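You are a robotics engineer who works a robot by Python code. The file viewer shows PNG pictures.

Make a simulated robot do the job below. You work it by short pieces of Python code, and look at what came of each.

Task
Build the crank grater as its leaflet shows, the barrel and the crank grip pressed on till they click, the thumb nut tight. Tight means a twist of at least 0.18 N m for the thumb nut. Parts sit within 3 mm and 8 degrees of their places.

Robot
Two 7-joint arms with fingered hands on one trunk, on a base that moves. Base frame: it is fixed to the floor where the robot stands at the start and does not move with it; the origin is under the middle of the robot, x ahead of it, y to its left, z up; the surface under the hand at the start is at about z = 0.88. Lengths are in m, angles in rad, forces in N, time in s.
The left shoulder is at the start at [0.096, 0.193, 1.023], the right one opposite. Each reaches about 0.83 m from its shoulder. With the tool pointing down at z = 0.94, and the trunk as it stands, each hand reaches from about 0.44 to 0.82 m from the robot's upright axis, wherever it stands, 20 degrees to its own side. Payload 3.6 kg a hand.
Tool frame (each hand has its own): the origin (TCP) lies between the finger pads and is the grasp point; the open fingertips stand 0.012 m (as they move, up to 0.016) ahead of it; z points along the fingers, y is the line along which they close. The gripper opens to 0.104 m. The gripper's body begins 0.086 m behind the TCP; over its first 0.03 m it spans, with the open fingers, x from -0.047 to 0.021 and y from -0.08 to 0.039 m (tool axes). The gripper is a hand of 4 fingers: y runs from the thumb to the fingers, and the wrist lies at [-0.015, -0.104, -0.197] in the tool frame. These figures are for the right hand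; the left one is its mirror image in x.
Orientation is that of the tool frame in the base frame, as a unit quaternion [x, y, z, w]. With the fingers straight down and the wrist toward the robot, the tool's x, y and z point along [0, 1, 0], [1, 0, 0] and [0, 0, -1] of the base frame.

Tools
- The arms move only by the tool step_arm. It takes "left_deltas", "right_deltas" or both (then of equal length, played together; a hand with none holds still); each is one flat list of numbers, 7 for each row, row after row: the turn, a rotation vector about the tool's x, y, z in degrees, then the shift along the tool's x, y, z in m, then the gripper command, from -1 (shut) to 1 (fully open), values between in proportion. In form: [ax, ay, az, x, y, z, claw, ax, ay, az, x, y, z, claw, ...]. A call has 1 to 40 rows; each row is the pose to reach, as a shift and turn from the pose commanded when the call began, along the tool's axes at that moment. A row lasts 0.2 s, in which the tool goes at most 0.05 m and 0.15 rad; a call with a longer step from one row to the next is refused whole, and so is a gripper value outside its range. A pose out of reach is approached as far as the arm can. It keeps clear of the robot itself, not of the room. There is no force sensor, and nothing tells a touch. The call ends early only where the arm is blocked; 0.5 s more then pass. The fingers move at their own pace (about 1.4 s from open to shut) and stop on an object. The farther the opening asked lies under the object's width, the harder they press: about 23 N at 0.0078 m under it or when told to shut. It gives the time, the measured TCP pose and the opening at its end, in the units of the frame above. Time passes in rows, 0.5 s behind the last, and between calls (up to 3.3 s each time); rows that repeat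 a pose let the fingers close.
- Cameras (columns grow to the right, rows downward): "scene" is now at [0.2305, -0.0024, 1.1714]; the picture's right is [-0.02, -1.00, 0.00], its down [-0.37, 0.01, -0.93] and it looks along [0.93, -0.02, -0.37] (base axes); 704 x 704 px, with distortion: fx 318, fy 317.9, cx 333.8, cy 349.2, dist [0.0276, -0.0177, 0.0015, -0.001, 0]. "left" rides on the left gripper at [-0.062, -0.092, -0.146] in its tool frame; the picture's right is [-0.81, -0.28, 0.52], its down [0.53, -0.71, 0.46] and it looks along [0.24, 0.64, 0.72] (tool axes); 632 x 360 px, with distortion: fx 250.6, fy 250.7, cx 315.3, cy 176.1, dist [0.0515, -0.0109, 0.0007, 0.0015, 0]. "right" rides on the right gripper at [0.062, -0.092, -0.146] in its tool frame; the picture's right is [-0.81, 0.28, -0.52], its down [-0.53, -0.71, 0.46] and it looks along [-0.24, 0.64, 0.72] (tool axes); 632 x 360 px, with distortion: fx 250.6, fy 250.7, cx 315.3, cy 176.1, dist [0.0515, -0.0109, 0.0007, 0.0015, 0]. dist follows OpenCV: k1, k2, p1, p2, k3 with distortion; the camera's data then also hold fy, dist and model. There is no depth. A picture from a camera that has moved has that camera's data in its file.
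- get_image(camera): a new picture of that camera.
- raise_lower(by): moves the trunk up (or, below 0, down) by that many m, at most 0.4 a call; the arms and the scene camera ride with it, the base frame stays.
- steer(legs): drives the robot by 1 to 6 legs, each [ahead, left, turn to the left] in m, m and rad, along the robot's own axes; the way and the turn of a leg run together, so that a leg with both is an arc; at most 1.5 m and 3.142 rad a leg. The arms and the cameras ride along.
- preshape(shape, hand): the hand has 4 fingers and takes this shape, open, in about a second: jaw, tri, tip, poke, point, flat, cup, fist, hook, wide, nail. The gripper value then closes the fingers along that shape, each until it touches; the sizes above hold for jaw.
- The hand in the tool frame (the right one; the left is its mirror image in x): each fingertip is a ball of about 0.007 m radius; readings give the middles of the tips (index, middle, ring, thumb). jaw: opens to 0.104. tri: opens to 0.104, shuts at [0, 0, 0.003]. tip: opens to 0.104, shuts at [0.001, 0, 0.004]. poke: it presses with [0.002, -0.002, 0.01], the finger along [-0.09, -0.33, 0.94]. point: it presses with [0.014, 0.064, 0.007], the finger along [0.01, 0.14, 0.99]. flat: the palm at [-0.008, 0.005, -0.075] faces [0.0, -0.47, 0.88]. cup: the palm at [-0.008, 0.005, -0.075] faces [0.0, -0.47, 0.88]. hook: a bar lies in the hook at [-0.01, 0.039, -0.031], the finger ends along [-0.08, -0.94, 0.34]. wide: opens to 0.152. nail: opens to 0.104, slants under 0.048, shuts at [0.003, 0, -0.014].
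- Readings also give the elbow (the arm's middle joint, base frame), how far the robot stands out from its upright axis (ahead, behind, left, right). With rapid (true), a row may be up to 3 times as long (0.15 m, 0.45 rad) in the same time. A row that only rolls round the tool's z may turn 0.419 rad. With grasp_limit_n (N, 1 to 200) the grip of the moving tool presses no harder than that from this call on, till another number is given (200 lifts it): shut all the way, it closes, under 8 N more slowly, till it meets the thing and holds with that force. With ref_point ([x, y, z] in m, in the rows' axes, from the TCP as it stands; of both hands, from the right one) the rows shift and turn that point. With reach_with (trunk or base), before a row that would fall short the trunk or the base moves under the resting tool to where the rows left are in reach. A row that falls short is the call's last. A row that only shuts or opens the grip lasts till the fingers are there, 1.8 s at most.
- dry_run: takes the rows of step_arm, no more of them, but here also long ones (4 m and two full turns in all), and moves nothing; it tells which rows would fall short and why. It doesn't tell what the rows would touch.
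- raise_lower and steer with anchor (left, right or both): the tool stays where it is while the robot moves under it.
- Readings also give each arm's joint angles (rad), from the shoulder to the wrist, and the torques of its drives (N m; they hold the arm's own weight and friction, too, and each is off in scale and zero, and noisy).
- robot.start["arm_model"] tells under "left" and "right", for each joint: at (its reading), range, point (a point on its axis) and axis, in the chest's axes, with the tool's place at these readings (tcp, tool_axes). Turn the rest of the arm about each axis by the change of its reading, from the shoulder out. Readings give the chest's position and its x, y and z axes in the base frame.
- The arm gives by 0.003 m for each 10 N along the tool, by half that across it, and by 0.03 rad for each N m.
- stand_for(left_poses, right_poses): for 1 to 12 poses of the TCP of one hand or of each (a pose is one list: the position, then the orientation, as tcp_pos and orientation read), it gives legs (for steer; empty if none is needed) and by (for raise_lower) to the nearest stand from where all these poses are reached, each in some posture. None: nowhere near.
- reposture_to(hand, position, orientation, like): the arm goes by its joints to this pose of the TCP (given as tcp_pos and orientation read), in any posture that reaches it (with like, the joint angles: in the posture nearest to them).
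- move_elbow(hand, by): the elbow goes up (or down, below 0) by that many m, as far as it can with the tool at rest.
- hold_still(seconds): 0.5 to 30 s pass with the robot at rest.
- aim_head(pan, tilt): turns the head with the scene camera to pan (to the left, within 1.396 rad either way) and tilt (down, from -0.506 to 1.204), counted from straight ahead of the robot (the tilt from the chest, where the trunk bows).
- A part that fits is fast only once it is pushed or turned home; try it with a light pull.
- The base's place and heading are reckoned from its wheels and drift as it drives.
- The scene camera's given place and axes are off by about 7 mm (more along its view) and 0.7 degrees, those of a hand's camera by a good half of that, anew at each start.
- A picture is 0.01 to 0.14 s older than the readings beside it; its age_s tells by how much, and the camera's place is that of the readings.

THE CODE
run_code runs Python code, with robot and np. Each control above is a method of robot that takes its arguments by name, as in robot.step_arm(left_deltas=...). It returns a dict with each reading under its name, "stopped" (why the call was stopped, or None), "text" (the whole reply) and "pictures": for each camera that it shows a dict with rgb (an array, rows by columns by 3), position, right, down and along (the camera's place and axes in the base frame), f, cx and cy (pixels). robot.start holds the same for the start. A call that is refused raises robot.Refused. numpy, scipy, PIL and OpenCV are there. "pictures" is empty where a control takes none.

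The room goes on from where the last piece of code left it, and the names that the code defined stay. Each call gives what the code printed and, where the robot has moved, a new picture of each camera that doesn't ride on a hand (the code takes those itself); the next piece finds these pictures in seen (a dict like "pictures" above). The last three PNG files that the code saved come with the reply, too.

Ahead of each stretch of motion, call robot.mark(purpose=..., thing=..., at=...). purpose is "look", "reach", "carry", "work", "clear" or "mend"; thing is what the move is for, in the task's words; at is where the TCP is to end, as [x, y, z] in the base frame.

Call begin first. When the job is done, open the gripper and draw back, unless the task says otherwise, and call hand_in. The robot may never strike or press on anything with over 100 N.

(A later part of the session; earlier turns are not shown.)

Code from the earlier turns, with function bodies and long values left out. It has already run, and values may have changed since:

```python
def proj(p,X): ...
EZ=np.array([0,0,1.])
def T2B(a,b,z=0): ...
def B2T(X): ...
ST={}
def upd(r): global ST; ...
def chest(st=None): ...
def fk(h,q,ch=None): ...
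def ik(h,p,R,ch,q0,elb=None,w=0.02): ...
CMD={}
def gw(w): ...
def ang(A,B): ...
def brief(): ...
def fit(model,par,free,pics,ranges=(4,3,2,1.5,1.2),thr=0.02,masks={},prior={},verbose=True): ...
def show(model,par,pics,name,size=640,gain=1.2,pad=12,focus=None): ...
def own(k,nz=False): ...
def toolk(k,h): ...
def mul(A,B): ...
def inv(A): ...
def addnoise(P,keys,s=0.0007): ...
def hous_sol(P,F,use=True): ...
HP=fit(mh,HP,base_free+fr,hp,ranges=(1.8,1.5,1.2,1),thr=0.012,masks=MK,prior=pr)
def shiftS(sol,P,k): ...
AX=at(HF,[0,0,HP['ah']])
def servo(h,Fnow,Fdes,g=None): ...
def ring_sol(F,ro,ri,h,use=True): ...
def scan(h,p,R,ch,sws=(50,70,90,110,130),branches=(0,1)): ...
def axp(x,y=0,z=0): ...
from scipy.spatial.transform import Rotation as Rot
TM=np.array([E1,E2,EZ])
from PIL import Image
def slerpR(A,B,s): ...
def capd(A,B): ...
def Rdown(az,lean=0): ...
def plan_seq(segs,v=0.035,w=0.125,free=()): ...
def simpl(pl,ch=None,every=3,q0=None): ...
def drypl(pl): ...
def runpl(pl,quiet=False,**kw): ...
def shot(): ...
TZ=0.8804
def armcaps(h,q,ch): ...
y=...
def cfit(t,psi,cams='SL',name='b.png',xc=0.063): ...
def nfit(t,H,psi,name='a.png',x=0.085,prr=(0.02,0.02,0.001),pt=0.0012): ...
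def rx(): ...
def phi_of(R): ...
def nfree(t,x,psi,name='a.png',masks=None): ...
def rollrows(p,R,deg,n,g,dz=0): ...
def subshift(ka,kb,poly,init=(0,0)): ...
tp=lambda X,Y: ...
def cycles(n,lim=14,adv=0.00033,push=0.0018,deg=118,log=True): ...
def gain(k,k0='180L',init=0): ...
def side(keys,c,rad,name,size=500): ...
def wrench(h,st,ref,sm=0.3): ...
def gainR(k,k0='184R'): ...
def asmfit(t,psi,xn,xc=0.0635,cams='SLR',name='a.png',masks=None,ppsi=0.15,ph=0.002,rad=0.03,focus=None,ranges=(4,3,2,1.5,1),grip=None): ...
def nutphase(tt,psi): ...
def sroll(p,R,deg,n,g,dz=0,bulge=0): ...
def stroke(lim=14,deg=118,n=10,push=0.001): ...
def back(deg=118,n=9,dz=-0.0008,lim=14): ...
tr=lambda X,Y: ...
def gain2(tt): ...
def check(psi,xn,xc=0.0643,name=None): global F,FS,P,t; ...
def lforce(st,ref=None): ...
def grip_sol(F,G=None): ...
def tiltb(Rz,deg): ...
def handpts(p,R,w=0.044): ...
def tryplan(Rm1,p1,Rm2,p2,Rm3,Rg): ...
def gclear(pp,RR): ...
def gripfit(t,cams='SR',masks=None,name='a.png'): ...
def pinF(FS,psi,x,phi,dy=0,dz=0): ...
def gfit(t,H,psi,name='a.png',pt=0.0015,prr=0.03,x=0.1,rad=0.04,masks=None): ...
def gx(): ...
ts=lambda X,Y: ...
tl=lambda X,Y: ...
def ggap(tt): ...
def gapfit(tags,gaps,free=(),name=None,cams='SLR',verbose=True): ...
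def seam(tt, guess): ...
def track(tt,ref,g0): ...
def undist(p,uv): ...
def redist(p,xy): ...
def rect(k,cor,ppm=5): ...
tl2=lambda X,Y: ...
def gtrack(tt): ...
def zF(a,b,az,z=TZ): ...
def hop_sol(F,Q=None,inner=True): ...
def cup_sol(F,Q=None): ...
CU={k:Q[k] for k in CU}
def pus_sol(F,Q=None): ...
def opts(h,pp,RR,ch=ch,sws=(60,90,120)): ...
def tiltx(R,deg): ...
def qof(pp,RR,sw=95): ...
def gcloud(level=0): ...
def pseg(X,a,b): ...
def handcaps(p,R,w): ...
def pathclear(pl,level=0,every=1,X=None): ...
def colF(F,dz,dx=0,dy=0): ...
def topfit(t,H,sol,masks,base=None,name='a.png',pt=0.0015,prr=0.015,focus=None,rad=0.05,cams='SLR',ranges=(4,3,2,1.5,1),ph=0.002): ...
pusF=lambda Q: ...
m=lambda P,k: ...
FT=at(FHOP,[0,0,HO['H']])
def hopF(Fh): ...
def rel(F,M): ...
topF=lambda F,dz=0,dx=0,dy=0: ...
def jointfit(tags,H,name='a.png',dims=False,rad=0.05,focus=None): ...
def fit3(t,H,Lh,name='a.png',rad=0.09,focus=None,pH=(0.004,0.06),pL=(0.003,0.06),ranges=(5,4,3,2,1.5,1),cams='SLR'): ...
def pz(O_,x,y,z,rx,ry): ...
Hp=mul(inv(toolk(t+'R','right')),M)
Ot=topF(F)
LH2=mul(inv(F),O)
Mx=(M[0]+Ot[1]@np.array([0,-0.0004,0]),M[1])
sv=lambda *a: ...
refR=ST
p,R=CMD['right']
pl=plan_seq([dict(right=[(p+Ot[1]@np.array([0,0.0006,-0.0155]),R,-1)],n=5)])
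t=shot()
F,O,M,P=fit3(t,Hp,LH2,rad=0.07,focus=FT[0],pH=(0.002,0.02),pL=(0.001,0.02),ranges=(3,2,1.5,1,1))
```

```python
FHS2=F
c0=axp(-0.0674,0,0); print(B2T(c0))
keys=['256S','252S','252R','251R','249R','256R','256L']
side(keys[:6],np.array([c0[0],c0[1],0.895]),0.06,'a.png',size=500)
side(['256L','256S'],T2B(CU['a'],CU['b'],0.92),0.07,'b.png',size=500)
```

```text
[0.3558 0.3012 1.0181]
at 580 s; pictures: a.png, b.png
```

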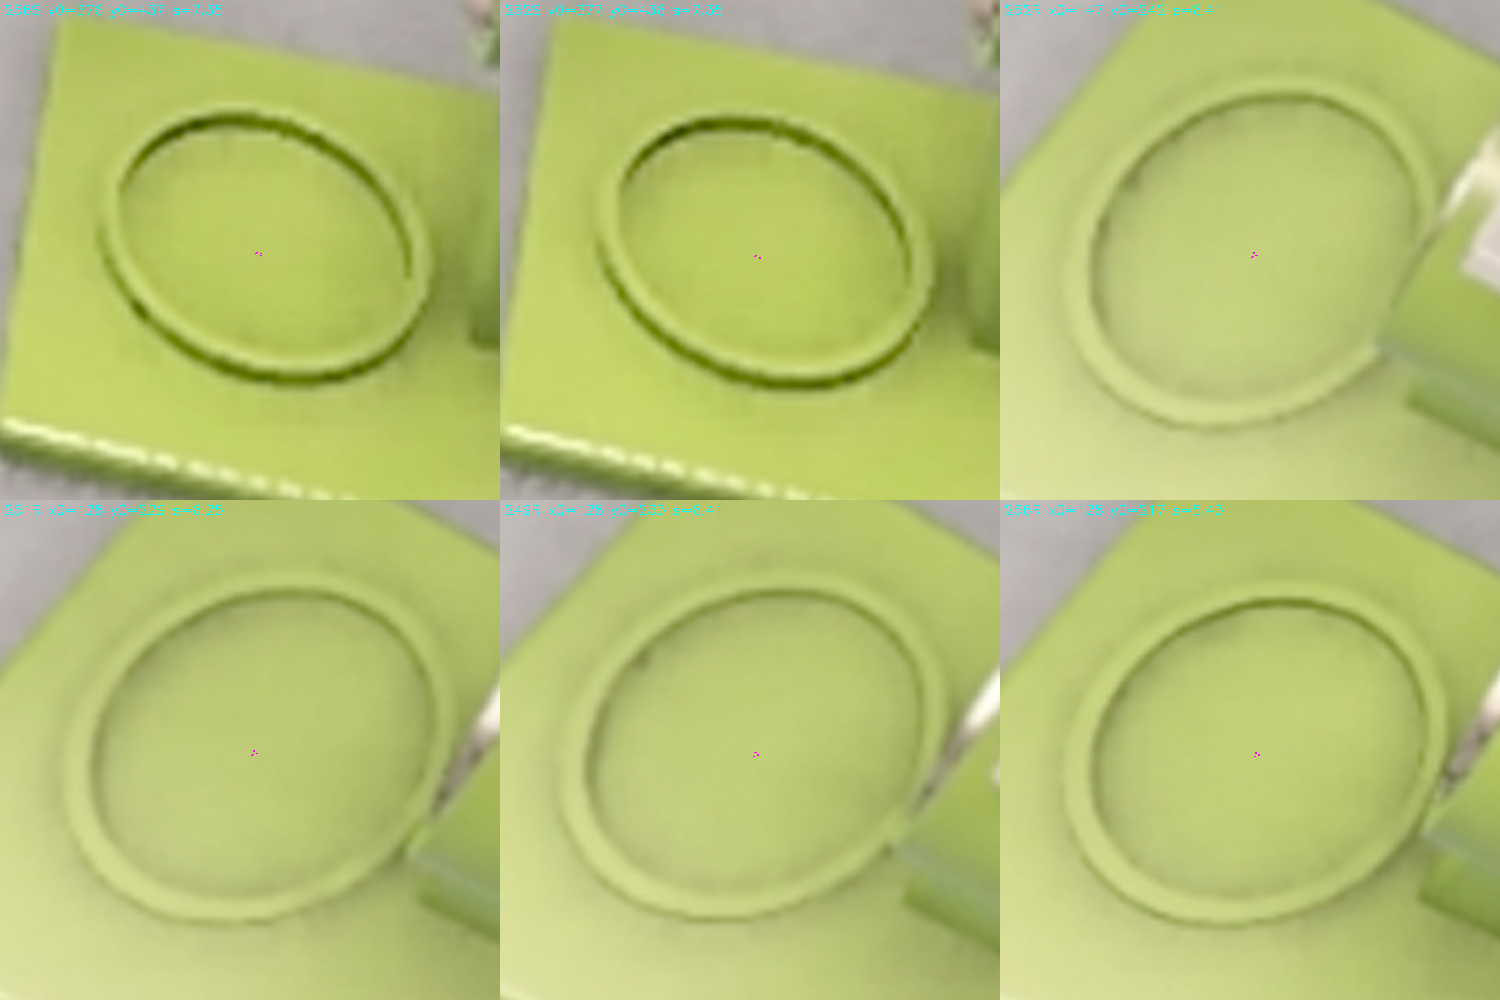

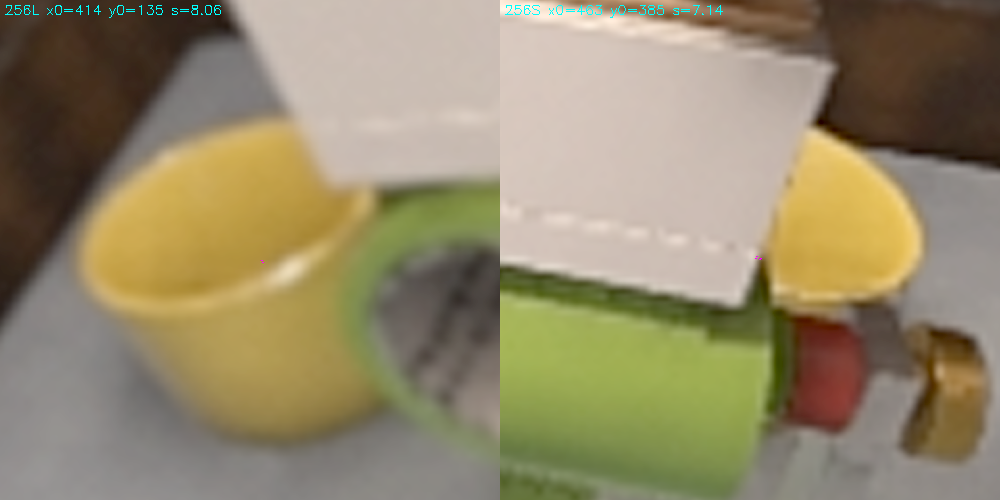

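```python
keys=['256S','252S','252R','251R','249R','256R','256L','252L']
RG=dict(a=0.3555,b=0.2995,ro=0.039,ri=0.0345,h=0.003,z=0.894)
P0,fr,pr=addnoise(RG,keys,0.001); pr.update(z=0.0005,h=0.001)
rgF=lambda P:zF(P['a'],P['b'],0,P['z'])
m=lambda P,k:shiftS(ring_sol(rgF(P),P['ro'],P['ri'],P['h'],use=[0,2,3])+hous_sol(HP,FHS2),P,k)
ps={k:own(k) for k in keys}
P_=fit(m,P0,list(P0),ps,ranges=(2,1.5,1,1),prior=pr,thr=0.01,verbose=False)
print({k:round(P_[k]*1000,2) for k in RG}); RG={k:P_[k] for k in RG}
show(m,P_,{k:ps[k] for k in ['256S','252R','256L']},'a.png',size=530,focus=(rgF(RG)[0],0.055))
print('ring in housing frame',np.round(FHS2[1].T@(rgF(RG)[0]-FHS2[0])*1000,1))
```

```text
{'a': np.float64(355.94), 'b': np.float64(300.66), 'ro': np.float64(37.61), 'ri': np.float64(35.96), 'h': np.float64(0.61), 'z': np.float64(895.93)}
ring in housing frame [-66.7  -0.6 -64.3]
at 580 s; pictures: a.png
```

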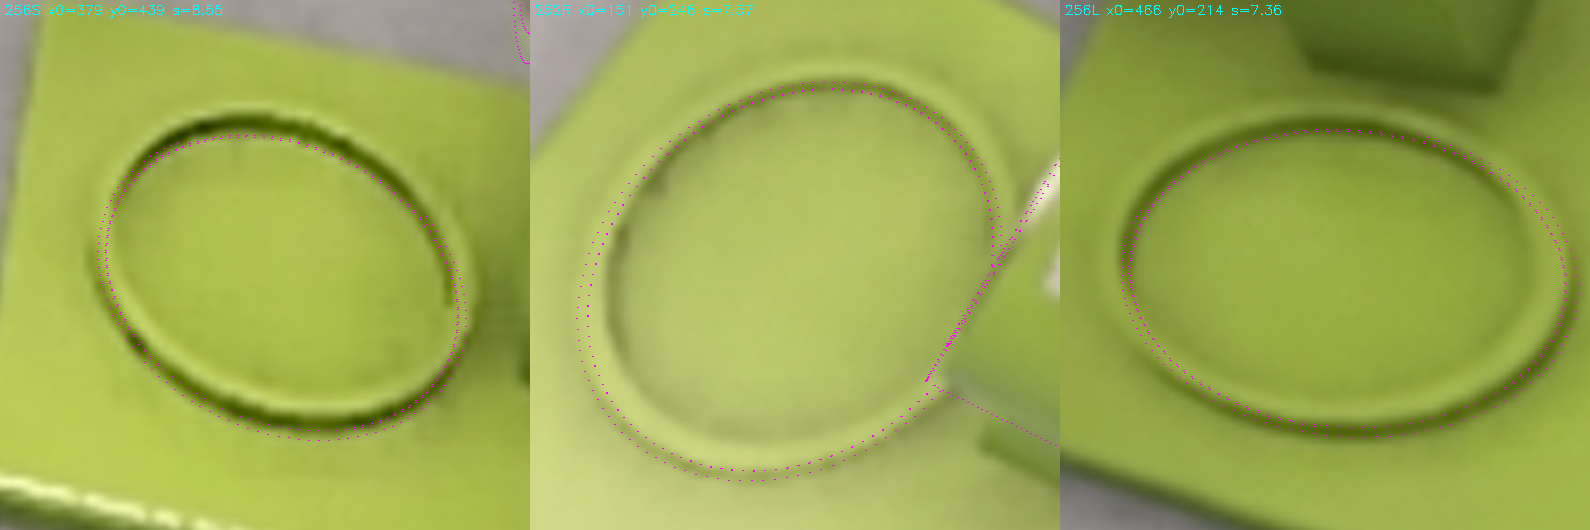

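```python
from scipy.ndimage import gaussian_filter, map_coordinates
from scipy.optimize import minimize
def ringscore(x,keys,ret=False):
    a,b,z,ro,ri,h=x; c=T2B(a,b,z); tot=0; out=[]
    for k in keys:
        p=own(k); G=GS[k]; th=np.linspace(0,2*np.pi,120,endpoint=False); U=np.stack([np.cos(th),np.sin(th),0*th],1)
        def val(r,zz):
            uv=proj(p,c+U*r+EZ*zz); return map_coordinates(G,[uv[:,1],uv[:,0]],order=1)
        v=p['position']-c; v/=np.linalg.norm(v); s=U@v
        # walls (dark) and top (bright)
        top=val((ro+ri)/2,h); wi=val(ri,h/2); wo=val(ro,h/2)
        vis=VIS[k]
        tot+=np.sum(vis*(np.clip(-s,0,1)*(top-wi)+np.clip(s,0,1)*(top-wo)))
    return -tot
keys=['256S','252S','252R','251R','249R','256R','256L','252L']
GS={k:gaussian_filter(np.log(own(k)['rgb'][...,1].astype(float)+5),0.5) for k in keys}
th=np.linspace(0,2*np.pi,120,endpoint=False); U=np.stack([np.cos(th),np.sin(th),0*th],1)
VIS={k:(np.ones(120) if k[-1]!='R' else (U@AX[1][:,0]<0.3).astype(float)) for k in keys}
for ks in (keys,keys[:2],keys[2:6],keys[6:]):
    if ks is keys:
        s=minimize(lambda y:ringscore([y[0]/1e3,y[1]/1e3,y[2]/1e3,y[3]/1e3,y[4]/1e3,0.003],ks),[355.8,300,894.5,38,34],method='Nelder-Mead',options=dict(initial_simplex=np.array([355.8,300,894.5,38,34])+np.vstack([np.zeros(5),np.eye(5)*0.7]))); y=s.x; print(np.round(y,2),s.fun)
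    else:
        s=minimize(lambda w:ringscore([w[0]/1e3,w[1]/1e3,y[2]/1e3,y[3]/1e3,y[4]/1e3,0.003],ks),y[:2],method='Nelder-Mead',options=dict(initial_simplex=y[:2]+np.vstack([np.zeros(2),np.eye(2)*0.5]))); print(ks,np.round(s.x,2))
RG=dict(a=y[0]/1e3,b=y[1]/1e3,z=y[2]/1e3,ro=y[3]/1e3,ri=y[4]/1e3,h=0.003)
show(lambda P,k:ring_sol(rgF(P),P['ro'],P['ri'],P['h'],use=True),RG,{k:own(k) for k in ['256S','252R','256L']},'a.png',size=530,focus=(rgF(RG)[0],0.055))
print('ring in housing frame',np.round(FHS2[1].T@(rgF(RG)[0]-FHS2[0])*1000,1))
```

```text
[358.66 300.78 899.32  40.55  32.85] -99.65168000232698
['256S', '252S'] [358.58 300.86]
['252R', '251R', '249R', '256R'] [359.02 301.05]
['256L', '252L'] [358.44 300.58]
ring in housing frame [-66.9   2.1 -60.9]
at 580 s; pictures: a.png
```

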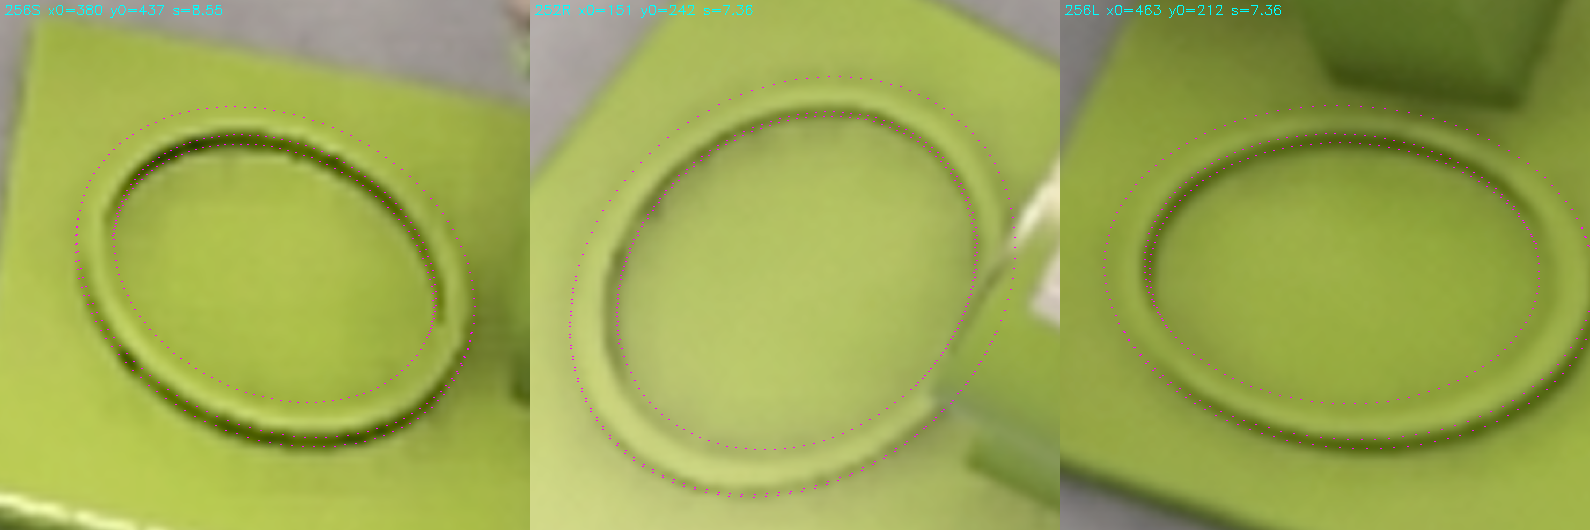

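```python
def rfit(ks,y0,free):
    y0=np.array(y0,float)
    def f(w):
        y=y0.copy(); y[free]=w; return ringscore(y/1e3,ks)
    s=minimize(f,y0[free],method='Nelder-Mead',options=dict(initial_simplex=y0[free]+np.vstack([np.zeros(len(free)),np.eye(len(free))*0.6]),maxiter=600)); y=y0.copy(); y[free]=s.x; return y,s.fun
for z in (893,894,895,896):
    y,fv=rfit(keys,[357,300.8,z,38.5,34.5,4],[0,1,3,4,5]); print(np.round(y,2),round(fv,1))
y,fv=rfit(keys,[357,300.8,894,38.5,34.5,4],[0,1,3,4,5])
for ks in (keys[:2],keys[2:6],keys[6:]): print(ks,np.round(rfit(ks,y,[0,1])[0][:2],2))
RG=dict(zip(['a','b','z','ro','ri','h'],y/1e3))
show(lambda P,k:ring_sol(rgF(P),P['ro'],P['ri'],P['h'],use=True),RG,{k:own(k) for k in ['256S','252R','256L']},'a.png',size=530,focus=(rgF(RG)[0],0.055))
print('ring in housing frame',np.round(FHS2[1].T@(rgF(RG)[0]-FHS2[0])*1000,1))
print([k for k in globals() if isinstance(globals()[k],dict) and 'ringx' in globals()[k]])
```

```text
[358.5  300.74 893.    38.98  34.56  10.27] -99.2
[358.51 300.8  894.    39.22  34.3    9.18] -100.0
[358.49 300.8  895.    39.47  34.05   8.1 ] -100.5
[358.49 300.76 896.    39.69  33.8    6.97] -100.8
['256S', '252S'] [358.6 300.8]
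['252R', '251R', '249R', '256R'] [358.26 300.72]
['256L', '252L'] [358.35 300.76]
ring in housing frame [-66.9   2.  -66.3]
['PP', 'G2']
at 580 s; pictures: a.png
```

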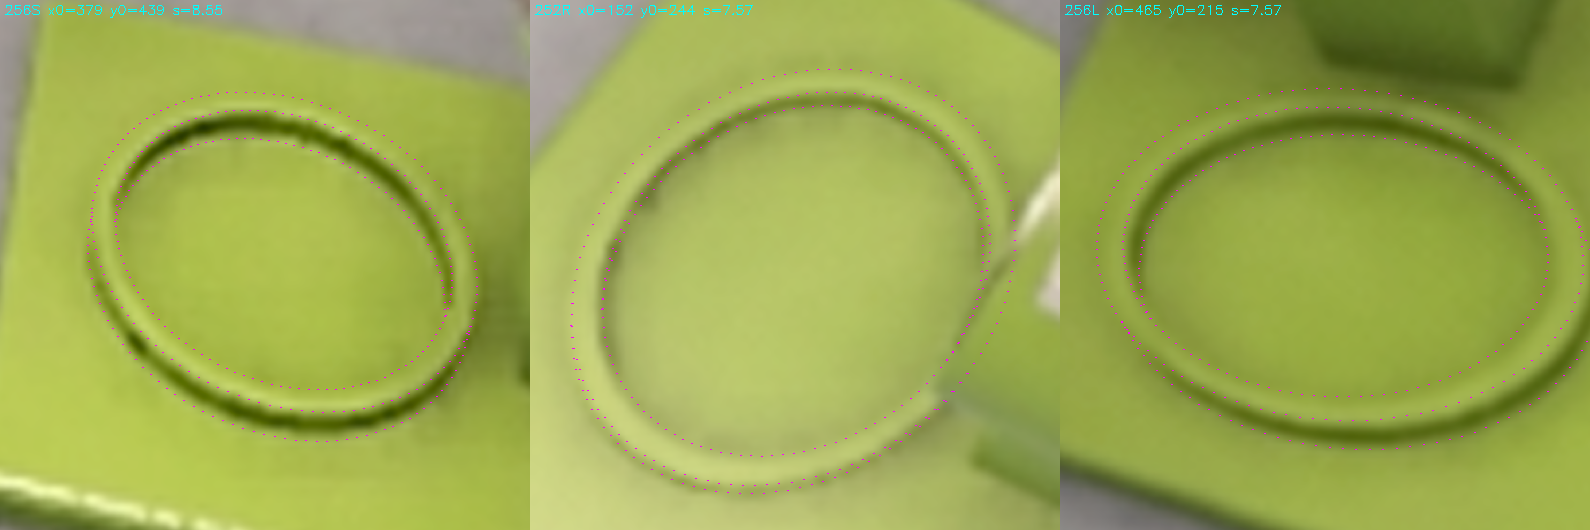

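```python
def gcl2():
    X=[gcloud(2)]
    P_=[]
    for y in np.linspace(-0.03,0.03,9):
        for z in np.linspace(-0.03,0.03,9):
            if y*y+z*z<0.0325**2: P_+= [[-0.036,y,z],[0.04,y,z]]
    for z in np.linspace(-0.07,0.012,10):
        for y in(-0.012,0.012): P_+=[[0.063,y,z],[0.073,y,z]]
    for z in np.linspace(0.035,0.10,8):
        for y in np.linspace(-0.025,0.025,5): P_+=[[-0.03,y,z],[0.03,y,z]]
    X.append(AX[0]+np.array(P_)@AX[1].T); return np.vstack(X)
XG=gcl2(); ch=chest()
def clr(q,pp,RR,w):
    cs=armcaps('right',q,ch); cam=cs[6]; cs=cs[:5]
    d=lambda cs:int(1000*min(pseg(XG,a,b).min()-r for a,b,r in cs))
    return d(cs),d([cam]),d(handcaps(pp,RR,w))
pC=T2B(CU['a'],CU['b'],TZ+CU['H']-0.012); pR_=T2B(0.3578,0.3008,0.8955+CU['H']-0.012)
print('PLACE')
for tau in(15,22,30):
    for phi in(-30,-15,0,15,30):
        RR=tiltx(Rdown(phi),tau)
        print(tau,phi,[(sw,np.round(q[3:],1).tolist(),ok,clr(q,pR_+EZ*0.008,RR,0.09)) for sw,br,q,ok,pts in scan('right',pR_,RR,ch,sws=(90,),branches=(0,))])
print('PICK')
for tau in(15,22,30):
    for phi in(0,20,40,60,80):
        RR=tiltx(Rdown(phi),tau)
        print(tau,phi,[(sw,np.round(q[3:],1).tolist(),ok,clr(q,pC,RR,0.095)) for sw,br,q,ok,pts in scan('right',pC,RR,ch,sws=(70,100),branches=(0,))])
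```

```text
PLACE
15 -30 [(90, [1.6, -2.3, 1.9, -1.3], True, (0, 104, -7))]
15 -15 [(90, [1.8, -2.4, 1.8, -1.5], True, (0, 97, -4))]
15 0 [(90, [1.9, -2.4, 1.7, -1.7], True, (0, 88, 0))]
15 15 [(90, [2.0, -2.5, 1.5, -1.9], True, (0, 77, 7))]
15 30 [(90, [2.0, -2.5, 1.3, -2.1], True, (-5, 65, 5))]
22 -30 [(90, [1.5, -2.2, 2.0, -1.4], True, (2, 115, -4))]
22 -15 [(90, [1.7, -2.3, 1.9, -1.6], True, (9, 108, 0))]
22 0 [(90, [1.8, -2.4, 1.8, -1.7], True, (9, 100, 4))]
22 15 [(90, [1.9, -2.5, 1.6, -1.9], True, (9, 90, 11))]
22 30 [(90, [2.0, -2.6, 1.4, -2.1], True, (4, 79, 12))]
30 -30 [(90, [1.4, -2.2, 2.0, -1.5], False, (7, 127, 0))]
30 -15 [(90, [1.6, -2.4, 2.0, -1.6], True, (9, 121, 5))]
30 0 [(90, [1.7, -2.5, 1.9, -1.8], True, (17, 113, 10))]
30 15 [(90, [1.9, -2.6, 1.7, -2.0], True, (19, 102, 16))]
30 30 [(90, [2.0, -2.6, 1.5, -2.2], True, (16, 90, 20))]
PICK
15 0 [(70, [1.4, -2.6, 1.3, -2.4], True, (-10, 6, 46)), (100, [1.4, -2.3, 1.1, -2.1], True, (-10, 6, 46))]
15 20 [(70, [1.5, -2.5, 1.1, -2.8], True, (23, -14, 52)), (100, [1.5, -2.2, 0.9, -2.5], True, (23, -14, 52))]
15 40 [(70, [1.4, -2.2, 1.0, 3.0], False, (55, 6, 57)), (100, [1.4, -1.9, 0.6, -3.0], False, (55, 6, 57))]
15 60 [(70, [1.3, -1.8, 0.9, 2.4], True, (68, 29, 73)), (100, [1.3, -1.4, 0.6, 2.4], True, (68, 29, 73))]
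15 80 [(70, [1.0, -1.5, 1.1, 1.9], True, (78, 71, 76)), (100, [1.0, -0.9, 0.8, 1.7], True, (78, 71, 76))]
22 0 [(70, [1.4, -2.7, 1.4, -2.4], True, (-27, 5, 41)), (100, [1.4, -2.4, 1.2, -2.1], True, (-27, 5, 41))]
22 20 [(70, [1.5, -2.6, 1.2, -2.7], True, (0, -18, 41)), (100, [1.5, -2.4, 0.9, -2.4], True, (0, -18, 41))]
22 40 [(70, [1.5, -2.3, 1.0, 3.1], False, (40, -7, 46)), (100, [1.5, -2.2, 0.7, -2.9], True, (40, -7, 46))]
22 60 [(70, [1.4, -2.0, 0.9, 2.5], True, (52, 16, 59)), (100, [1.4, -1.7, 0.5, 2.6], True, (52, 16, 59))]
22 80 [(70, [1.2, -1.6, 1.0, 1.9], True, (66, 60, 67)), (100, [1.2, -1.1, 0.7, 1.8], True, (66, 60, 67))]
30 0 [(70, [1.4, -2.8, 1.5, -2.5], True, (-29, 0, 38)), (100, [1.4, -2.5, 1.3, -2.2], True, (-29, 0, 38))]
30 20 [(70, [1.5, -2.7, 1.2, -2.7], True, (-22, -16, 29)), (100, [1.5, -2.5, 1.1, -2.4], True, (-22, -16, 29))]
30 40 [(70, [1.6, -2.6, 1.0, -3.1], False, (22, -18, 34)), (100, [1.6, -2.4, 0.8, -2.7], True, (22, -18, 34))]
30 60 [(70, [1.5, -2.2, 0.8, 2.6], True, (33, 4, 44)), (100, [1.5, -2.0, 0.5, 2.9], True, (33, 4, 44))]
30 80 [(70, [1.3, -1.7, 0.8, 1.9], True, (50, 49, 56)), (100, [1.3, -1.2, 0.5, 1.8], True, (50, 49, 56))]
at 580 s; pictures: none, as the robot has not moved
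```

```python
tau=30
for nm,pp,phis in(('pick',pC,(75,85,95)),('pre',pC+EZ*0.09,(75,85,95)),('place',pR_,(20,30,40))):
    for phi in phis:
        RR=tiltx(Rdown(phi),tau)
        print(nm,phi,[(sw,np.round(q,1).tolist(),ok,clr(q,pp,RR,0.095)) for sw,br,q,ok,pts in scan('right',pp,RR,ch,sws=(60,90),branches=(1,))])
```

```text
pick 75 [(60, [0.9, 0.9, -0.4, 1.4, 1.2, -0.9, -1.1], True, (46, 38, 53)), (90, [1.4, 1.1, -1.3, 1.4, 1.6, -0.6, -1.0], True, (46, 38, 53))]
pick 85 [(60, [1.0, 0.9, -0.5, 1.3, 1.4, -1.0, -1.4], True, (54, 59, 56)), (90, [1.4, 1.1, -1.3, 1.3, 1.9, -0.7, -1.4], True, (54, 59, 56))]
pick 95 [(60, [1.1, 0.9, -0.5, 1.2, 1.6, -1.1, -1.7], True, (60, 79, 56)), (90, [1.5, 1.1, -1.3, 1.2, 2.1, -0.8, -1.8], True, (60, 79, 56))]
pre 75 [(60, [1.1, 1.0, -0.5, 1.5, 1.3, -1.1, -1.0], True, (68, 88, 68)), (90, [1.8, 1.2, -1.5, 1.5, 1.6, -0.7, -0.9], True, (68, 88, 68))]
pre 85 [(60, [1.2, 1.0, -0.5, 1.4, 1.5, -1.1, -1.3], True, (72, 104, 66)), (90, [1.8, 1.2, -1.5, 1.4, 1.9, -0.8, -1.3], True, (72, 104, 66))]
pre 95 [(60, [1.2, 1.0, -0.6, 1.3, 1.6, -1.2, -1.5], True, (75, 120, 67)), (90, [1.8, 1.2, -1.5, 1.3, 2.1, -0.9, -1.6], True, (75, 120, 67))]
place 20 [(60, [1.2, 0.6, -1.0, 1.9, 0.2, -1.8, 0.7], True, (18, 98, 19)), (90, [1.7, 0.7, -1.7, 1.9, 0.5, -1.7, 1.1], True, (18, 98, 19))]
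place 30 [(60, [1.2, 0.6, -1.0, 2.0, 0.2, -1.7, 0.6], True, (16, 90, 20)), (90, [1.7, 0.7, -1.7, 2.0, 0.5, -1.5, 1.0], True, (16, 90, 20))]
place 40 [(60, [1.1, 0.7, -0.9, 2.0, 0.3, -1.6, 0.4], True, (11, 82, 13)), (90, [1.7, 0.8, -1.6, 2.0, 0.5, -1.4, 0.8], True, (11, 82, 13))]
at 580 s; pictures: none, as the robot has not moved
```

```python
p,R=CMD['right']
def jpath(qa,qb,w=0.09,n=13):
    pa=fk('right',qa,ch)[0]; pb=fk('right',qb,ch)[0]; ql=np.array(ST['left_joint angles'])
    for s in np.linspace(0,1,n):
        q=qa+(qb-qa)*s; pp,RR,pts=fk('right',q,ch); cs=armcaps('right',q,ch)+handcaps(pp,RR,w)
        print('%.2f'%s,np.round(B2T(pp),3),'dev %.3f'%pseg(pp[None],pa,pb)[0],'clr',clr(q,pp,RR,w),'maxa %.3f'%max(max(B2T(a)[0],B2T(b)[0])+r for a,b,r in cs),'left %.3f'%capd(armcaps('left',ql,ch),armcaps('right',q,ch)),'wrist',np.round(B2T(pts[5]),2))
qa=ik('right',p+EZ*0.055,R,ch,np.array(ST['right_joint angles']))[0]; print(np.round(qa,2))
Rc1=tiltx(Rdown(85),30)
qb=[q for sw,br,q,ok,pts in scan('right',pC+EZ*0.09,Rc1,ch,sws=(85,),branches=(1,))][0]; print(np.round(qb,2))
jpath(qa,qb)
```

```text
[ 2.39  1.06 -1.63  2.04 -1.87  1.58 -1.86]
[ 1.62  1.18 -1.26  1.38  1.82 -0.83 -1.28]
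0.00 [0.356 0.228 1.188] dev 0.000 clr (81, 168, 42) maxa 0.427 left 0.191 wrist [0.25 0.21 1.38]
0.08 [0.317 0.285 1.171] dev 0.071 clr (55, 168, 26) maxa 0.394 left 0.162 wrist [0.27 0.2  1.37]
0.17 [0.283 0.336 1.189] dev 0.130 clr (62, 174, 55) maxa 0.363 left 0.117 wrist [0.28 0.2  1.36]
0.25 [0.272 0.374 1.236] dev 0.175 clr (87, 180, 80) maxa 0.358 left 0.087 wrist [0.3  0.18 1.35]
0.33 [0.292 0.391 1.296] dev 0.206 clr (113, 184, 109) maxa 0.373 left 0.085 wrist [0.32 0.17 1.34]
0.42 [0.343 0.383 1.349] dev 0.223 clr (126, 180, 131) maxa 0.416 left 0.108 wrist [0.34 0.16 1.32]
0.50 [0.415 0.35  1.376] dev 0.231 clr (127, 170, 144) maxa 0.454 left 0.165 wrist [0.35 0.15 1.31]
0.58 [0.492 0.299 1.366] dev 0.235 clr (121, 158, 147) maxa 0.521 left 0.211 wrist [0.36 0.13 1.29]
0.67 [0.555 0.241 1.318] dev 0.237 clr (116, 146, 141) maxa 0.579 left 0.254 wrist [0.38 0.11 1.27]
0.75 [0.59  0.188 1.242] dev 0.212 clr (112, 129, 130) maxa 0.609 left 0.275 wrist [0.39 0.1  1.26]
0.83 [0.589 0.15  1.155] dev 0.154 clr (100, 115, 110) maxa 0.607 left 0.275 wrist [0.39 0.08 1.24]
0.92 [0.556 0.133 1.076] dev 0.077 clr (88, 108, 92) maxa 0.577 left 0.275 wrist [0.4  0.06 1.22]
1.00 [0.5   0.136 1.023] dev 0.000 clr (72, 104, 67) maxa 0.524 left 0.275 wrist [0.41 0.04 1.2 ]
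at 580 s; pictures: none, as the robot has not moved
```

```python
def jeval(qa,qb,w=0.09,n=17):
    pa=fk('right',qa,ch)[0]; pb=fk('right',qb,ch)[0]; ql=np.array(ST['left_joint angles']); dev=0;cl=999;ma=0;lf=9;zm=9
    for s in np.linspace(0,1,n):
        q=qa+(qb-qa)*s; pp,RR,pts=fk('right',q,ch); cs=armcaps('right',q,ch)+handcaps(pp,RR,w)
        dev=max(dev,pseg(pp[None],pa,pb)[0]); cl=min(cl,*clr(q,pp,RR,w)); ma=max(ma,max(max(B2T(a)[0],B2T(b)[0])+r for a,b,r in cs)); zm=min(zm,pp[2])
    return round(dev,3),cl,round(ma,3),round(zm,3)
q0=np.array(ST['right_joint angles'])
ends=[]
for pe in [(0.45,0.10,1.08),(0.47,0.11,1.05),(0.44,0.06,1.05)]:
    for phi in(85,100):
        for sw,br,q,ok,pts in scan('right',T2B(*pe),tiltx(Rdown(phi),30),ch,sws=(80,105),branches=(1,)):
            if ok: ends.append((pe,phi,sw,q))
starts=[]
for ps_,phi,tl in [((0.356,0.228,1.20),0,0),((0.40,0.12,1.18),-20,0),((0.40,0.05,1.10),-30,0),((0.40,0.05,1.10),-60,-20),((0.42,0.03,1.08),-20,-20)]:
    q,e,er,pts=ik('right',T2B(*ps_),tiltx(Rdown(phi),tl),ch,qa); print(ps_,phi,tl,np.round(q,2),round(e,4),clr(q,T2B(*ps_),tiltx(Rdown(phi),tl),0.09))
    res=sorted([(jeval(q,e_[3]),e_[:3]) for e_ in ends])[:4]
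    for x in res: print('    ',x)
```

```text
(0.356, 0.228, 1.2) 0 0 [ 2.41  1.04 -1.62  1.99 -1.82  1.6  -1.91] 0.0 (94, 180, 52)
     ((np.float64(0.206), 15, np.float64(0.576), np.float64(1.05)), ((0.47, 0.11, 1.05), 85, 105))
     ((np.float64(0.209), 16, np.float64(0.56), np.float64(1.08)), ((0.45, 0.1, 1.08), 85, 105))
     ((np.float64(0.216), 15, np.float64(0.57), np.float64(1.05)), ((0.44, 0.06, 1.05), 85, 105))
     ((np.float64(0.226), 27, np.float64(0.583), np.float64(1.05)), ((0.44, 0.06, 1.05), 85, 80))
(0.4, 0.12, 1.18) -20 0 [ 2.39  1.19 -1.68  1.87 -1.95  1.66 -1.86] 0.0 (123, 157, 74)
     ((np.float64(0.228), -5, np.float64(0.577), np.float64(1.05)), ((0.44, 0.06, 1.05), 85, 105))
     ((np.float64(0.231), 5, np.float64(0.61), np.float64(1.05)), ((0.44, 0.06, 1.05), 100, 105))
     ((np.float64(0.244), -1, np.float64(0.585), np.float64(1.05)), ((0.47, 0.11, 1.05), 85, 105))
     ((np.float64(0.244), 17, np.float64(0.591), np.float64(1.05)), ((0.44, 0.06, 1.05), 85, 80))
(0.4, 0.05, 1.1) -30 0 [ 2.27  1.36 -1.76  1.92 -2.1   1.56 -1.75] 0.0 (133, 100, 85)
     ((np.float64(0.26), -6, np.float64(0.602), np.float64(1.05)), ((0.44, 0.06, 1.05), 100, 105))
     ((np.float64(0.261), -8, np.float64(0.571), np.float64(1.05)), ((0.44, 0.06, 1.05), 85, 105))
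     ((np.float64(0.261), -7, np.float64(0.601), np.float64(1.08)), ((0.45, 0.1, 1.08), 100, 105))
     ((np.float64(0.266), -6, np.float64(0.568), np.float64(1.08)), ((0.45, 0.1, 1.08), 85, 105))
(0.4, 0.05, 1.1) -60 -20 [ 2.22  1.4  -1.75  2.04 -2.21  1.64 -1.05] 0.0 (132, 119, 73)
     ((np.float64(0.251), -7, np.float64(0.589), np.float64(1.069)), ((0.45, 0.1, 1.08), 100, 105))
     ((np.float64(0.251), -7, np.float64(0.591), np.float64(1.048)), ((0.44, 0.06, 1.05), 100, 105))
     ((np.float64(0.254), -9, np.float64(0.561), np.float64(1.05)), ((0.44, 0.06, 1.05), 85, 105))
     ((np.float64(0.258), -10, np.float64(0.603), np.float64(1.05)), ((0.47, 0.11, 1.05), 100, 105))
(0.42, 0.03, 1.08) -20 -20 [ 2.24  1.6  -1.8   1.86 -1.96  1.03 -1.97] 0.0 (161, 155, 98)
     ((np.float64(0.208), 33, np.float64(0.575), np.float64(1.08)), ((0.45, 0.1, 1.08), 85, 105))
     ((np.float64(0.212), 40, np.float64(0.603), np.float64(1.075)), ((0.45, 0.1, 1.08), 100, 105))
     ((np.float64(0.217), 34, np.float64(0.586), np.float64(1.05)), ((0.47, 0.11, 1.05), 85, 105))
     ((np.float64(0.218), 45, np.float64(0.599), np.float64(1.044)), ((0.44, 0.06, 1.05), 100, 105))
at 580 s; pictures: none, as the robot has not moved
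```

```python
pE=T2B(0.48,0.12,1.04); RE=tiltx(Rdown(85),30)
qE={sw:q for sw,br,q,ok,pts in scan('right',pE,RE,ch,sws=(80,95,110),branches=(1,))}
for sw in qE: print(sw,np.round(qE[sw],2),np.round(B2T(fk('right',qE[sw],ch)[2][3]),2),np.round(B2T(fk('right',qE[sw],ch)[2][5]),2))
base=np.array([2.15,1.4,-1.75,1.75])
for q5 in(-2.0,-1.5,-1.0):
  for q6 in(0.5,0.8):
    q=np.r_[base,q5,q6,-1.7]; pp,RR,pts=fk('right',q,ch)
    print(q5,q6,np.round(B2T(pp),3),'ang',round(ang(R,RR),2),'z',np.round(TM.T@RR[:,2] if TM.shape==(3,3) else RR[:,2],2),'wrist',np.round(B2T(pts[5]),2),clr(q,pp,RR,0.09),[jeval(q,qE[sw]) for sw in (95,110)])
```

```text
80 [ 1.45  1.25 -1.01  1.48  1.75 -0.92 -1.24] [ 0.12 -0.1   1.2 ] [0.39 0.02 1.22]
95 [ 2.01  1.28 -1.74  1.48  1.99 -0.74 -1.31] [ 0.12 -0.1   1.24] [0.39 0.02 1.22]
110 [ 2.48  1.2  -2.38  1.48  2.3  -0.59 -1.47] [ 0.13 -0.09  1.29] [0.39 0.02 1.22]
-2.0 0.5 [0.498 0.157 1.164] ang 0.85 z [ 0.02  0.76 -0.65] wrist [0.34 0.04 1.26] (126, 147, 69) [(np.float64(0.135), 60, np.float64(0.618), np.float64(1.04)), (np.float64(0.108), 60, np.float64(0.605), np.float64(1.04))]
-2.0 0.8 [0.485 0.115 1.114] ang 0.69 z [ 0.02  0.58 -0.82] wrist [0.34 0.04 1.26] (129, 134, 77) [(np.float64(0.171), 42, np.float64(0.612), np.float64(1.04)), (np.float64(0.154), 31, np.float64(0.599), np.float64(1.04))]
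-1.5 0.5 [0.466 0.196 1.171] ang 1.19 z [-0.24  0.88 -0.42] wrist [0.34 0.04 1.26] (91, 155, 50) [(np.float64(0.168), 50, np.float64(0.611), np.float64(1.04)), (np.float64(0.138), 50, np.float64(0.6), np.float64(1.04))]
-1.5 0.8 [0.437 0.174 1.116] ang 1.04 z [-0.31  0.74 -0.6 ] wrist [0.34 0.04 1.26] (76, 139, 8) [(np.float64(0.196), 8, np.float64(0.607), np.float64(1.04)), (np.float64(0.168), 8, np.float64(0.595), np.float64(1.04))]
-1.0 0.5 [0.439 0.227 1.202] ang 1.6 z [-0.36  0.93 -0.07] wrist [0.34 0.04 1.26] (66, 161, 64) [(np.float64(0.174), 60, np.float64(0.606), np.float64(1.04)), (np.float64(0.146), 60, np.float64(0.594), np.float64(1.04))]
-1.0 0.8 [0.394 0.226 1.154] ang 1.47 z [-0.51  0.83 -0.23] wrist [0.34 0.04 1.26] (33, 140, 11) [(np.float64(0.204), 11, np.float64(0.602), np.float64(1.04)), (np.float64(0.18), 11, np.float64(0.591), np.float64(1.04))]
at 580 s; pictures: none, as the robot has not moved
```

```python
pE=T2B(0.435,0.085,1.07); RE=tiltx(Rdown(85),30)
qE={sw:q for sw,br,q,ok,pts in scan('right',pE,RE,ch,sws=(90,100,110),branches=(1,))}
for sw in qE: print(sw,np.round(qE[sw],2),np.round(B2T(fk('right',qE[sw],ch)[2][3]),2),np.round(B2T(fk('right',qE[sw],ch)[2][5]),2),clr(qE[sw],pE,RE,0.095))
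base=np.array([2.25,1.5,-1.75,1.9])
for q5,q6 in((-2.0,0.55),(-2.0,0.7),(-2.2,0.7)):
    q=np.r_[base,q5,q6,-1.7]; pp,RR,pts=fk('right',q,ch)
    print(q5,q6,np.round(B2T(pp),3),'ang',round(ang(R,RR),2),'wrist',np.round(B2T(pts[5]),2),clr(q,pp,RR,0.09),[jeval(q,qE[sw]) for sw in (100,110)])
qS=np.r_[base,-2.0,0.6,-1.7]; pS,RS,_=fk('right',qS,ch)
p0=p+EZ*0.004; gO=gw(0.05); gC=gw(0.098)
pl=plan_seq([dict(right=[(p0,R,-1)],n=1),dict(right=[(p0,R,gO)],n=1),dict(right=[(p0+EZ*0.045,R,gO),(T2B(0.39,0.19,1.20),slerpR(R,RS,0.35),gw(0.07)),(pS,RS,gC)],ease=True)])
simpl(pl,every=2); print(pathclear(pl,X=XG)); print(drypl(pl))
```

```text
90 [ 2.06  1.47 -1.68  1.66  1.94 -0.84 -1.27] [ 0.08 -0.13  1.24] [ 0.34 -0.01  1.25] (80, 166, 55)
100 [ 2.83  1.4  -2.57  1.66  2.11 -0.72 -1.35] [ 0.08 -0.13  1.28] [ 0.34 -0.01  1.25] (80, 166, 55)
110 [ 2.83  1.39 -2.57  1.66  2.11 -0.72 -1.35] [ 0.08 -0.13  1.28] [ 0.34 -0.01  1.25] (80, 166, 55)
-2.0 0.55 [0.461 0.158 1.201] ang 0.88 wrist [0.3  0.03 1.29] (131, 170, 66) [(np.float64(0.134), 56, np.float64(0.575), np.float64(1.07)), (np.float64(0.134), 56, np.float64(0.575), np.float64(1.07))]
-2.0 0.7 [0.459 0.139 1.174] ang 0.78 wrist [0.3  0.03 1.29] (128, 164, 59) [(np.float64(0.135), 47, np.float64(0.571), np.float64(1.07)), (np.float64(0.135), 47, np.float64(0.572), np.float64(1.07))]
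-2.2 0.7 [0.476 0.118 1.183] ang 0.72 wrist [0.3  0.03 1.29] (147, 161, 83) [(np.float64(0.13), 54, np.float64(0.573), np.float64(1.07)), (np.float64(0.13), 54, np.float64(0.573), np.float64(1.07))]
0  | r [0.36 0.23 1.14] [ 2.3  1.1 -1.7  2.1 -2.   1.5 -1.8] e0.000 elb[ 0.15 -0.06  1.3 ] leaf 0.355 | arms 0.177
2  | r [0.36 0.23 1.15] [ 2.3  1.1 -1.7  2.1 -1.9  1.5 -1.8] e0.000 elb[ 0.15 -0.06  1.3 ] leaf 0.362 | arms 0.183
4  | r [0.37 0.21 1.19] [ 2.4  1.2 -1.6  2.  -1.9  1.5 -1.9] e0.000 elb[ 0.13 -0.08  1.3 ] leaf 0.408 | arms 0.223
6  | r [0.4  0.18 1.2 ] [ 2.3  1.3 -1.6  2.  -1.9  1.2 -1.9] e0.000 elb[ 0.1  -0.11  1.28] leaf 0.448 | arms 0.269
8  | r [0.43 0.17 1.2 ] [ 2.3  1.4 -1.6  2.  -2.   0.9 -1.8] e0.000 elb[ 0.08 -0.13  1.26] leaf 0.473 | arms 0.275
10  | r [0.46 0.15 1.19] [ 2.2  1.5 -1.7  1.9 -2.   0.7 -1.7] e0.000 elb[ 0.07 -0.14  1.25] leaf 0.495 | arms 0.275
11  | r [0.46 0.15 1.19] [ 2.2  1.5 -1.7  1.9 -2.   0.6 -1.7] e0.000 elb[ 0.07 -0.14  1.25] leaf 0.500 | arms 0.275
[(31, -7), (31, 3), (48, 8), (77, 26), (86, 30), (98, 38), (105, 41), (111, 44), (117, 48), (124, 55), (128, 58), (130, 60)]
True
at 580 s; pictures: scene
```

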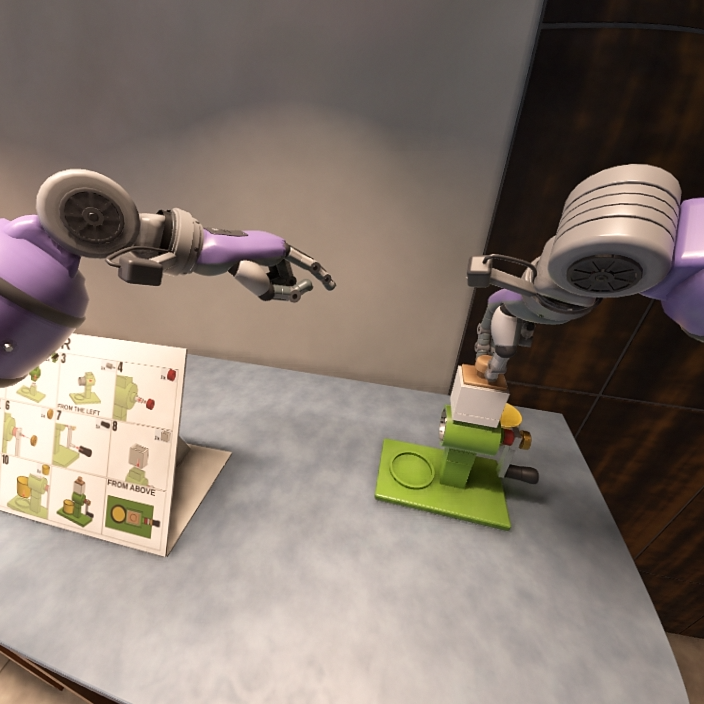

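```python
qS=np.r_[base,-2.2,0.65,-1.7]; pS,RS,_=fk('right',qS,ch)
robot.mark(purpose='clear',thing='pusher',at=[float(x) for x in p0+EZ*0.045])
runpl(plan_seq([dict(right=[(p0,R,-1)],n=1),dict(right=[(p0,R,gO)],n=1)]),quiet=True,grasp_limit_n=15)
robot.mark(purpose='reach',thing='cup',at=[float(x) for x in pC])
pl=plan_seq([dict(right=[(p0+EZ*0.045,R,gO),(T2B(0.395,0.185,1.20),slerpR(R,RS,0.35),gw(0.07)),(pS,RS,gw(0.09))],ease=True)])
r=runpl(pl,grasp_limit_n=15)
t=shot(); ch=chest()
qn=np.array(ST['right_joint angles'])
qE={sw:q for sw,br,q,ok,pts in scan('right',pE,RE,ch,sws=(85,90,95,100),branches=(1,))}
for sw in qE: print(sw,np.round(qE[sw],2),jeval(qn,qE[sw]))
side([t+'S',t+'L'],FT[0]-EZ*0.02,0.08,'a.png',size=600)
```

```text
left T [0.33   0.499  1.1999] cmd-meas mm [-0.   1.   0.1] 0.52deg w 0.0 q [1.655, 0.62, -0.853, 1.698, 1.48, -1.049, -0.099] elb [-0.017  0.742  1.185] leaf 0.204
right T [0.4758 0.1256 1.1921] cmd-meas mm [ 0.6  0.9 -1.5] 0.36deg w 0.0885 q [2.115, 1.503, -1.602, 1.902, -2.196, 0.66, -1.721] elb [ 0.067 -0.137  1.248] leaf 0.623
85 [ 1.49  1.45 -1.06  1.66  1.87 -0.91 -1.24] (np.float64(0.15), 56, np.float64(0.584), np.float64(1.07))
90 [ 2.06  1.47 -1.68  1.66  1.94 -0.84 -1.27] (np.float64(0.138), 56, np.float64(0.581), np.float64(1.07))
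95 [ 2.56  1.44 -2.24  1.66  2.02 -0.78 -1.31] (np.float64(0.128), 56, np.float64(0.578), np.float64(1.07))
100 [ 2.83  1.4  -2.57  1.66  2.11 -0.73 -1.35] (np.float64(0.122), 56, np.float64(0.575), np.float64(1.07))
at 584 s; pictures: scene, a.png
```

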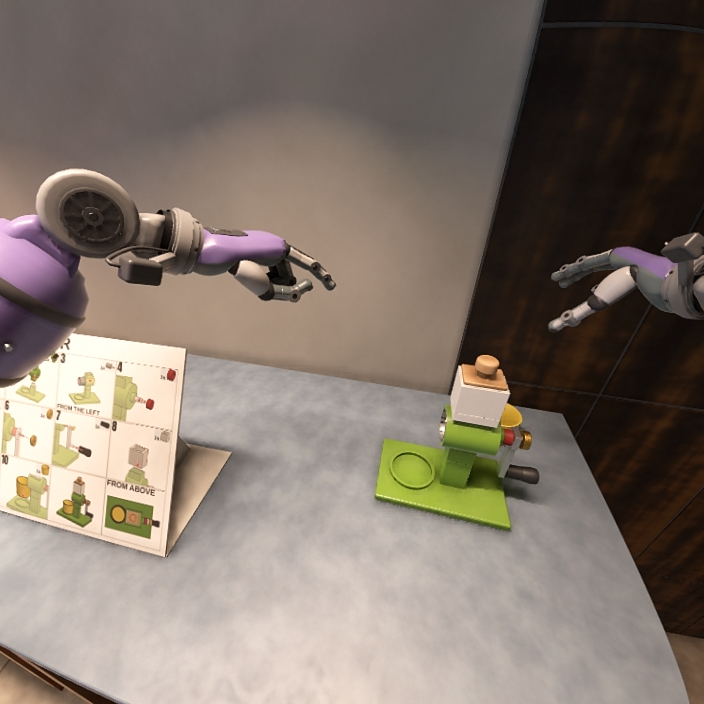

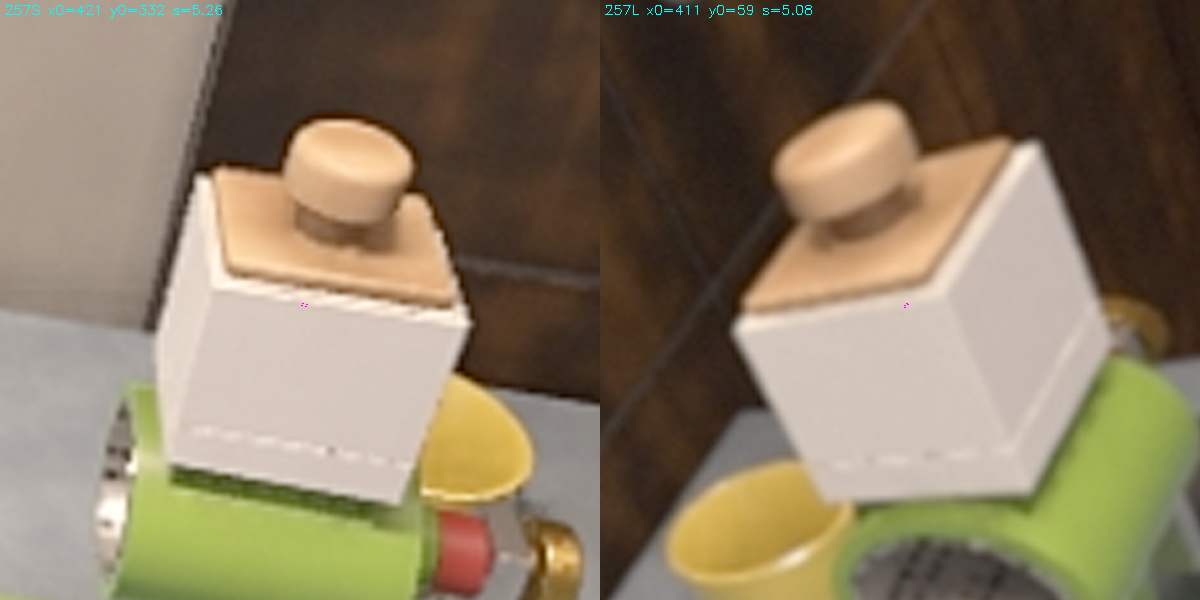

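```python
r=upd(robot.reposture_to(hand='right',position=[float(x) for x in pE],orientation=[float(x) for x in Rot.from_matrix(RE).as_quat()],like=[float(x) for x in qE[90]]))
print(r.get('stopped')); print(r['text'][:300])
CMD['right']=(pE,RE); brief()
t=shot()
Image.fromarray(np.hstack([own(t+'R')['rgb'],own(t+'L')['rgb']])).save('a.png')
```

```text
None
time: 589.1
left_tcp_pos: [0.7826, 0.0938, 1.1999]
left_orientation: [0.837, 0.501, 0.115, 0.188]
left_grip_width: 0.0
left_shape: point
left_fingertips: [[-0.0124, 0.0617, 0.0], [0.0102, -0.0068, -0.0583], [0.0254, -0.0091, -0.0627], [-0.0167, 0.0313, -0.0271]]
left_joint angles: [1.676, 0.621, -0.
left T [0.3299 0.4991 1.1999] cmd-meas mm [0.1 0.9 0.1] 0.52deg w 0.0 q [1.676, 0.621, -0.852, 1.702, 1.484, -1.058, -0.091] elb [-0.015  0.742  1.183] leaf 0.204
right T [0.4354 0.0854 1.0704] cmd-meas mm [-0.4 -0.4 -0.4] 0.35deg w 0.0886 q [2.154, 1.473, -1.756, 1.67, 1.943, -0.845, -1.262] elb [ 0.078 -0.134  1.243] leaf 0.663
at 589 s; pictures: scene, a.png
```

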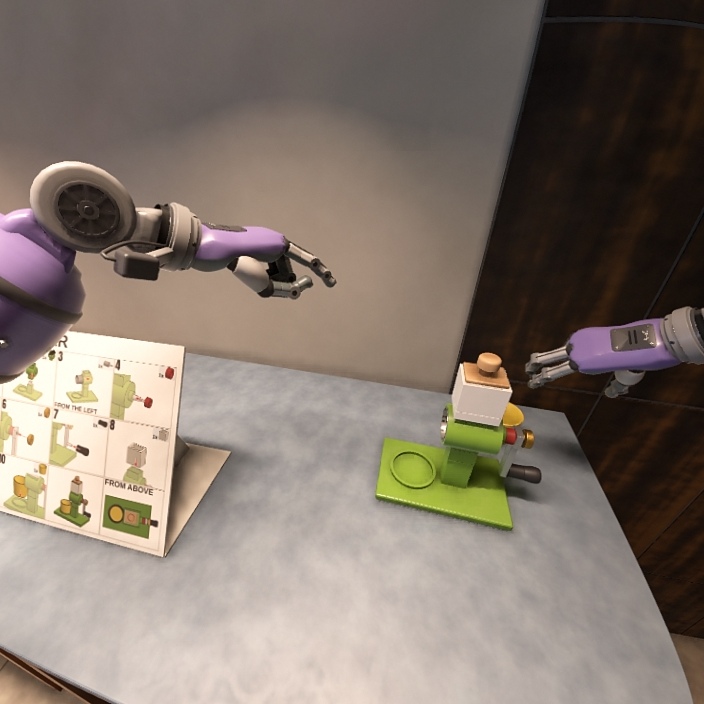

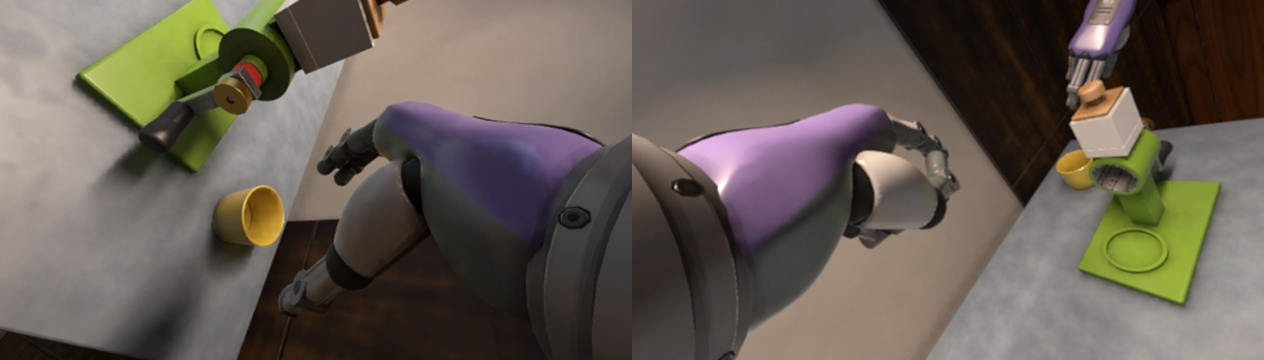

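```python
ch=chest()
keys=[t+'R',t+'L',t+'S']
P0,fr,pr=addnoise(CU,keys,0.001); pr.update(r0=.002,r1=.001,H=.001,ri=.001)
cuF=lambda P:zF(P['a'],P['b'],0)
m=lambda P,k:shiftS(cup_sol(cuF(P),P)+[s[:-1]+(False,) for s in hous_sol(HP,FHS2)+hop_sol(hopF(FHS2))],P,k)
ps={k:own(k) for k in keys}
P_=fit(m,P0,list(P0),ps,ranges=(4,3,2,1.5,1),prior=pr)
show(m,P_,ps,'a.png',size=530,focus=(T2B(CU['a'],CU['b'],0.915),0.065))
```

```text
a=502.65(0.81)  b=137.11(0.67)  r0=31.38(0.33)  r1=36.24(0.17)  H=62.36(0.48)  ri=36.11(0.18)  n_258Rx=1.19(0.77)  n_258Ry=0.44(0.76)  n_258Rz=0.24(0.72)  n_258Lx=-0.20(0.79)  n_258Ly=0.20(0.78)  n_258Lz=-0.13(0.70)  n_258Sx=-0.97(0.86)  n_258Sy=-0.62(0.66)  n_258Sz=-0.99(0.75)
    258R 206 / 213 med 0.32    258L 107 / 125 med 0.17    258S 69 / 124 med 0.32
at 589 s; pictures: a.png
```

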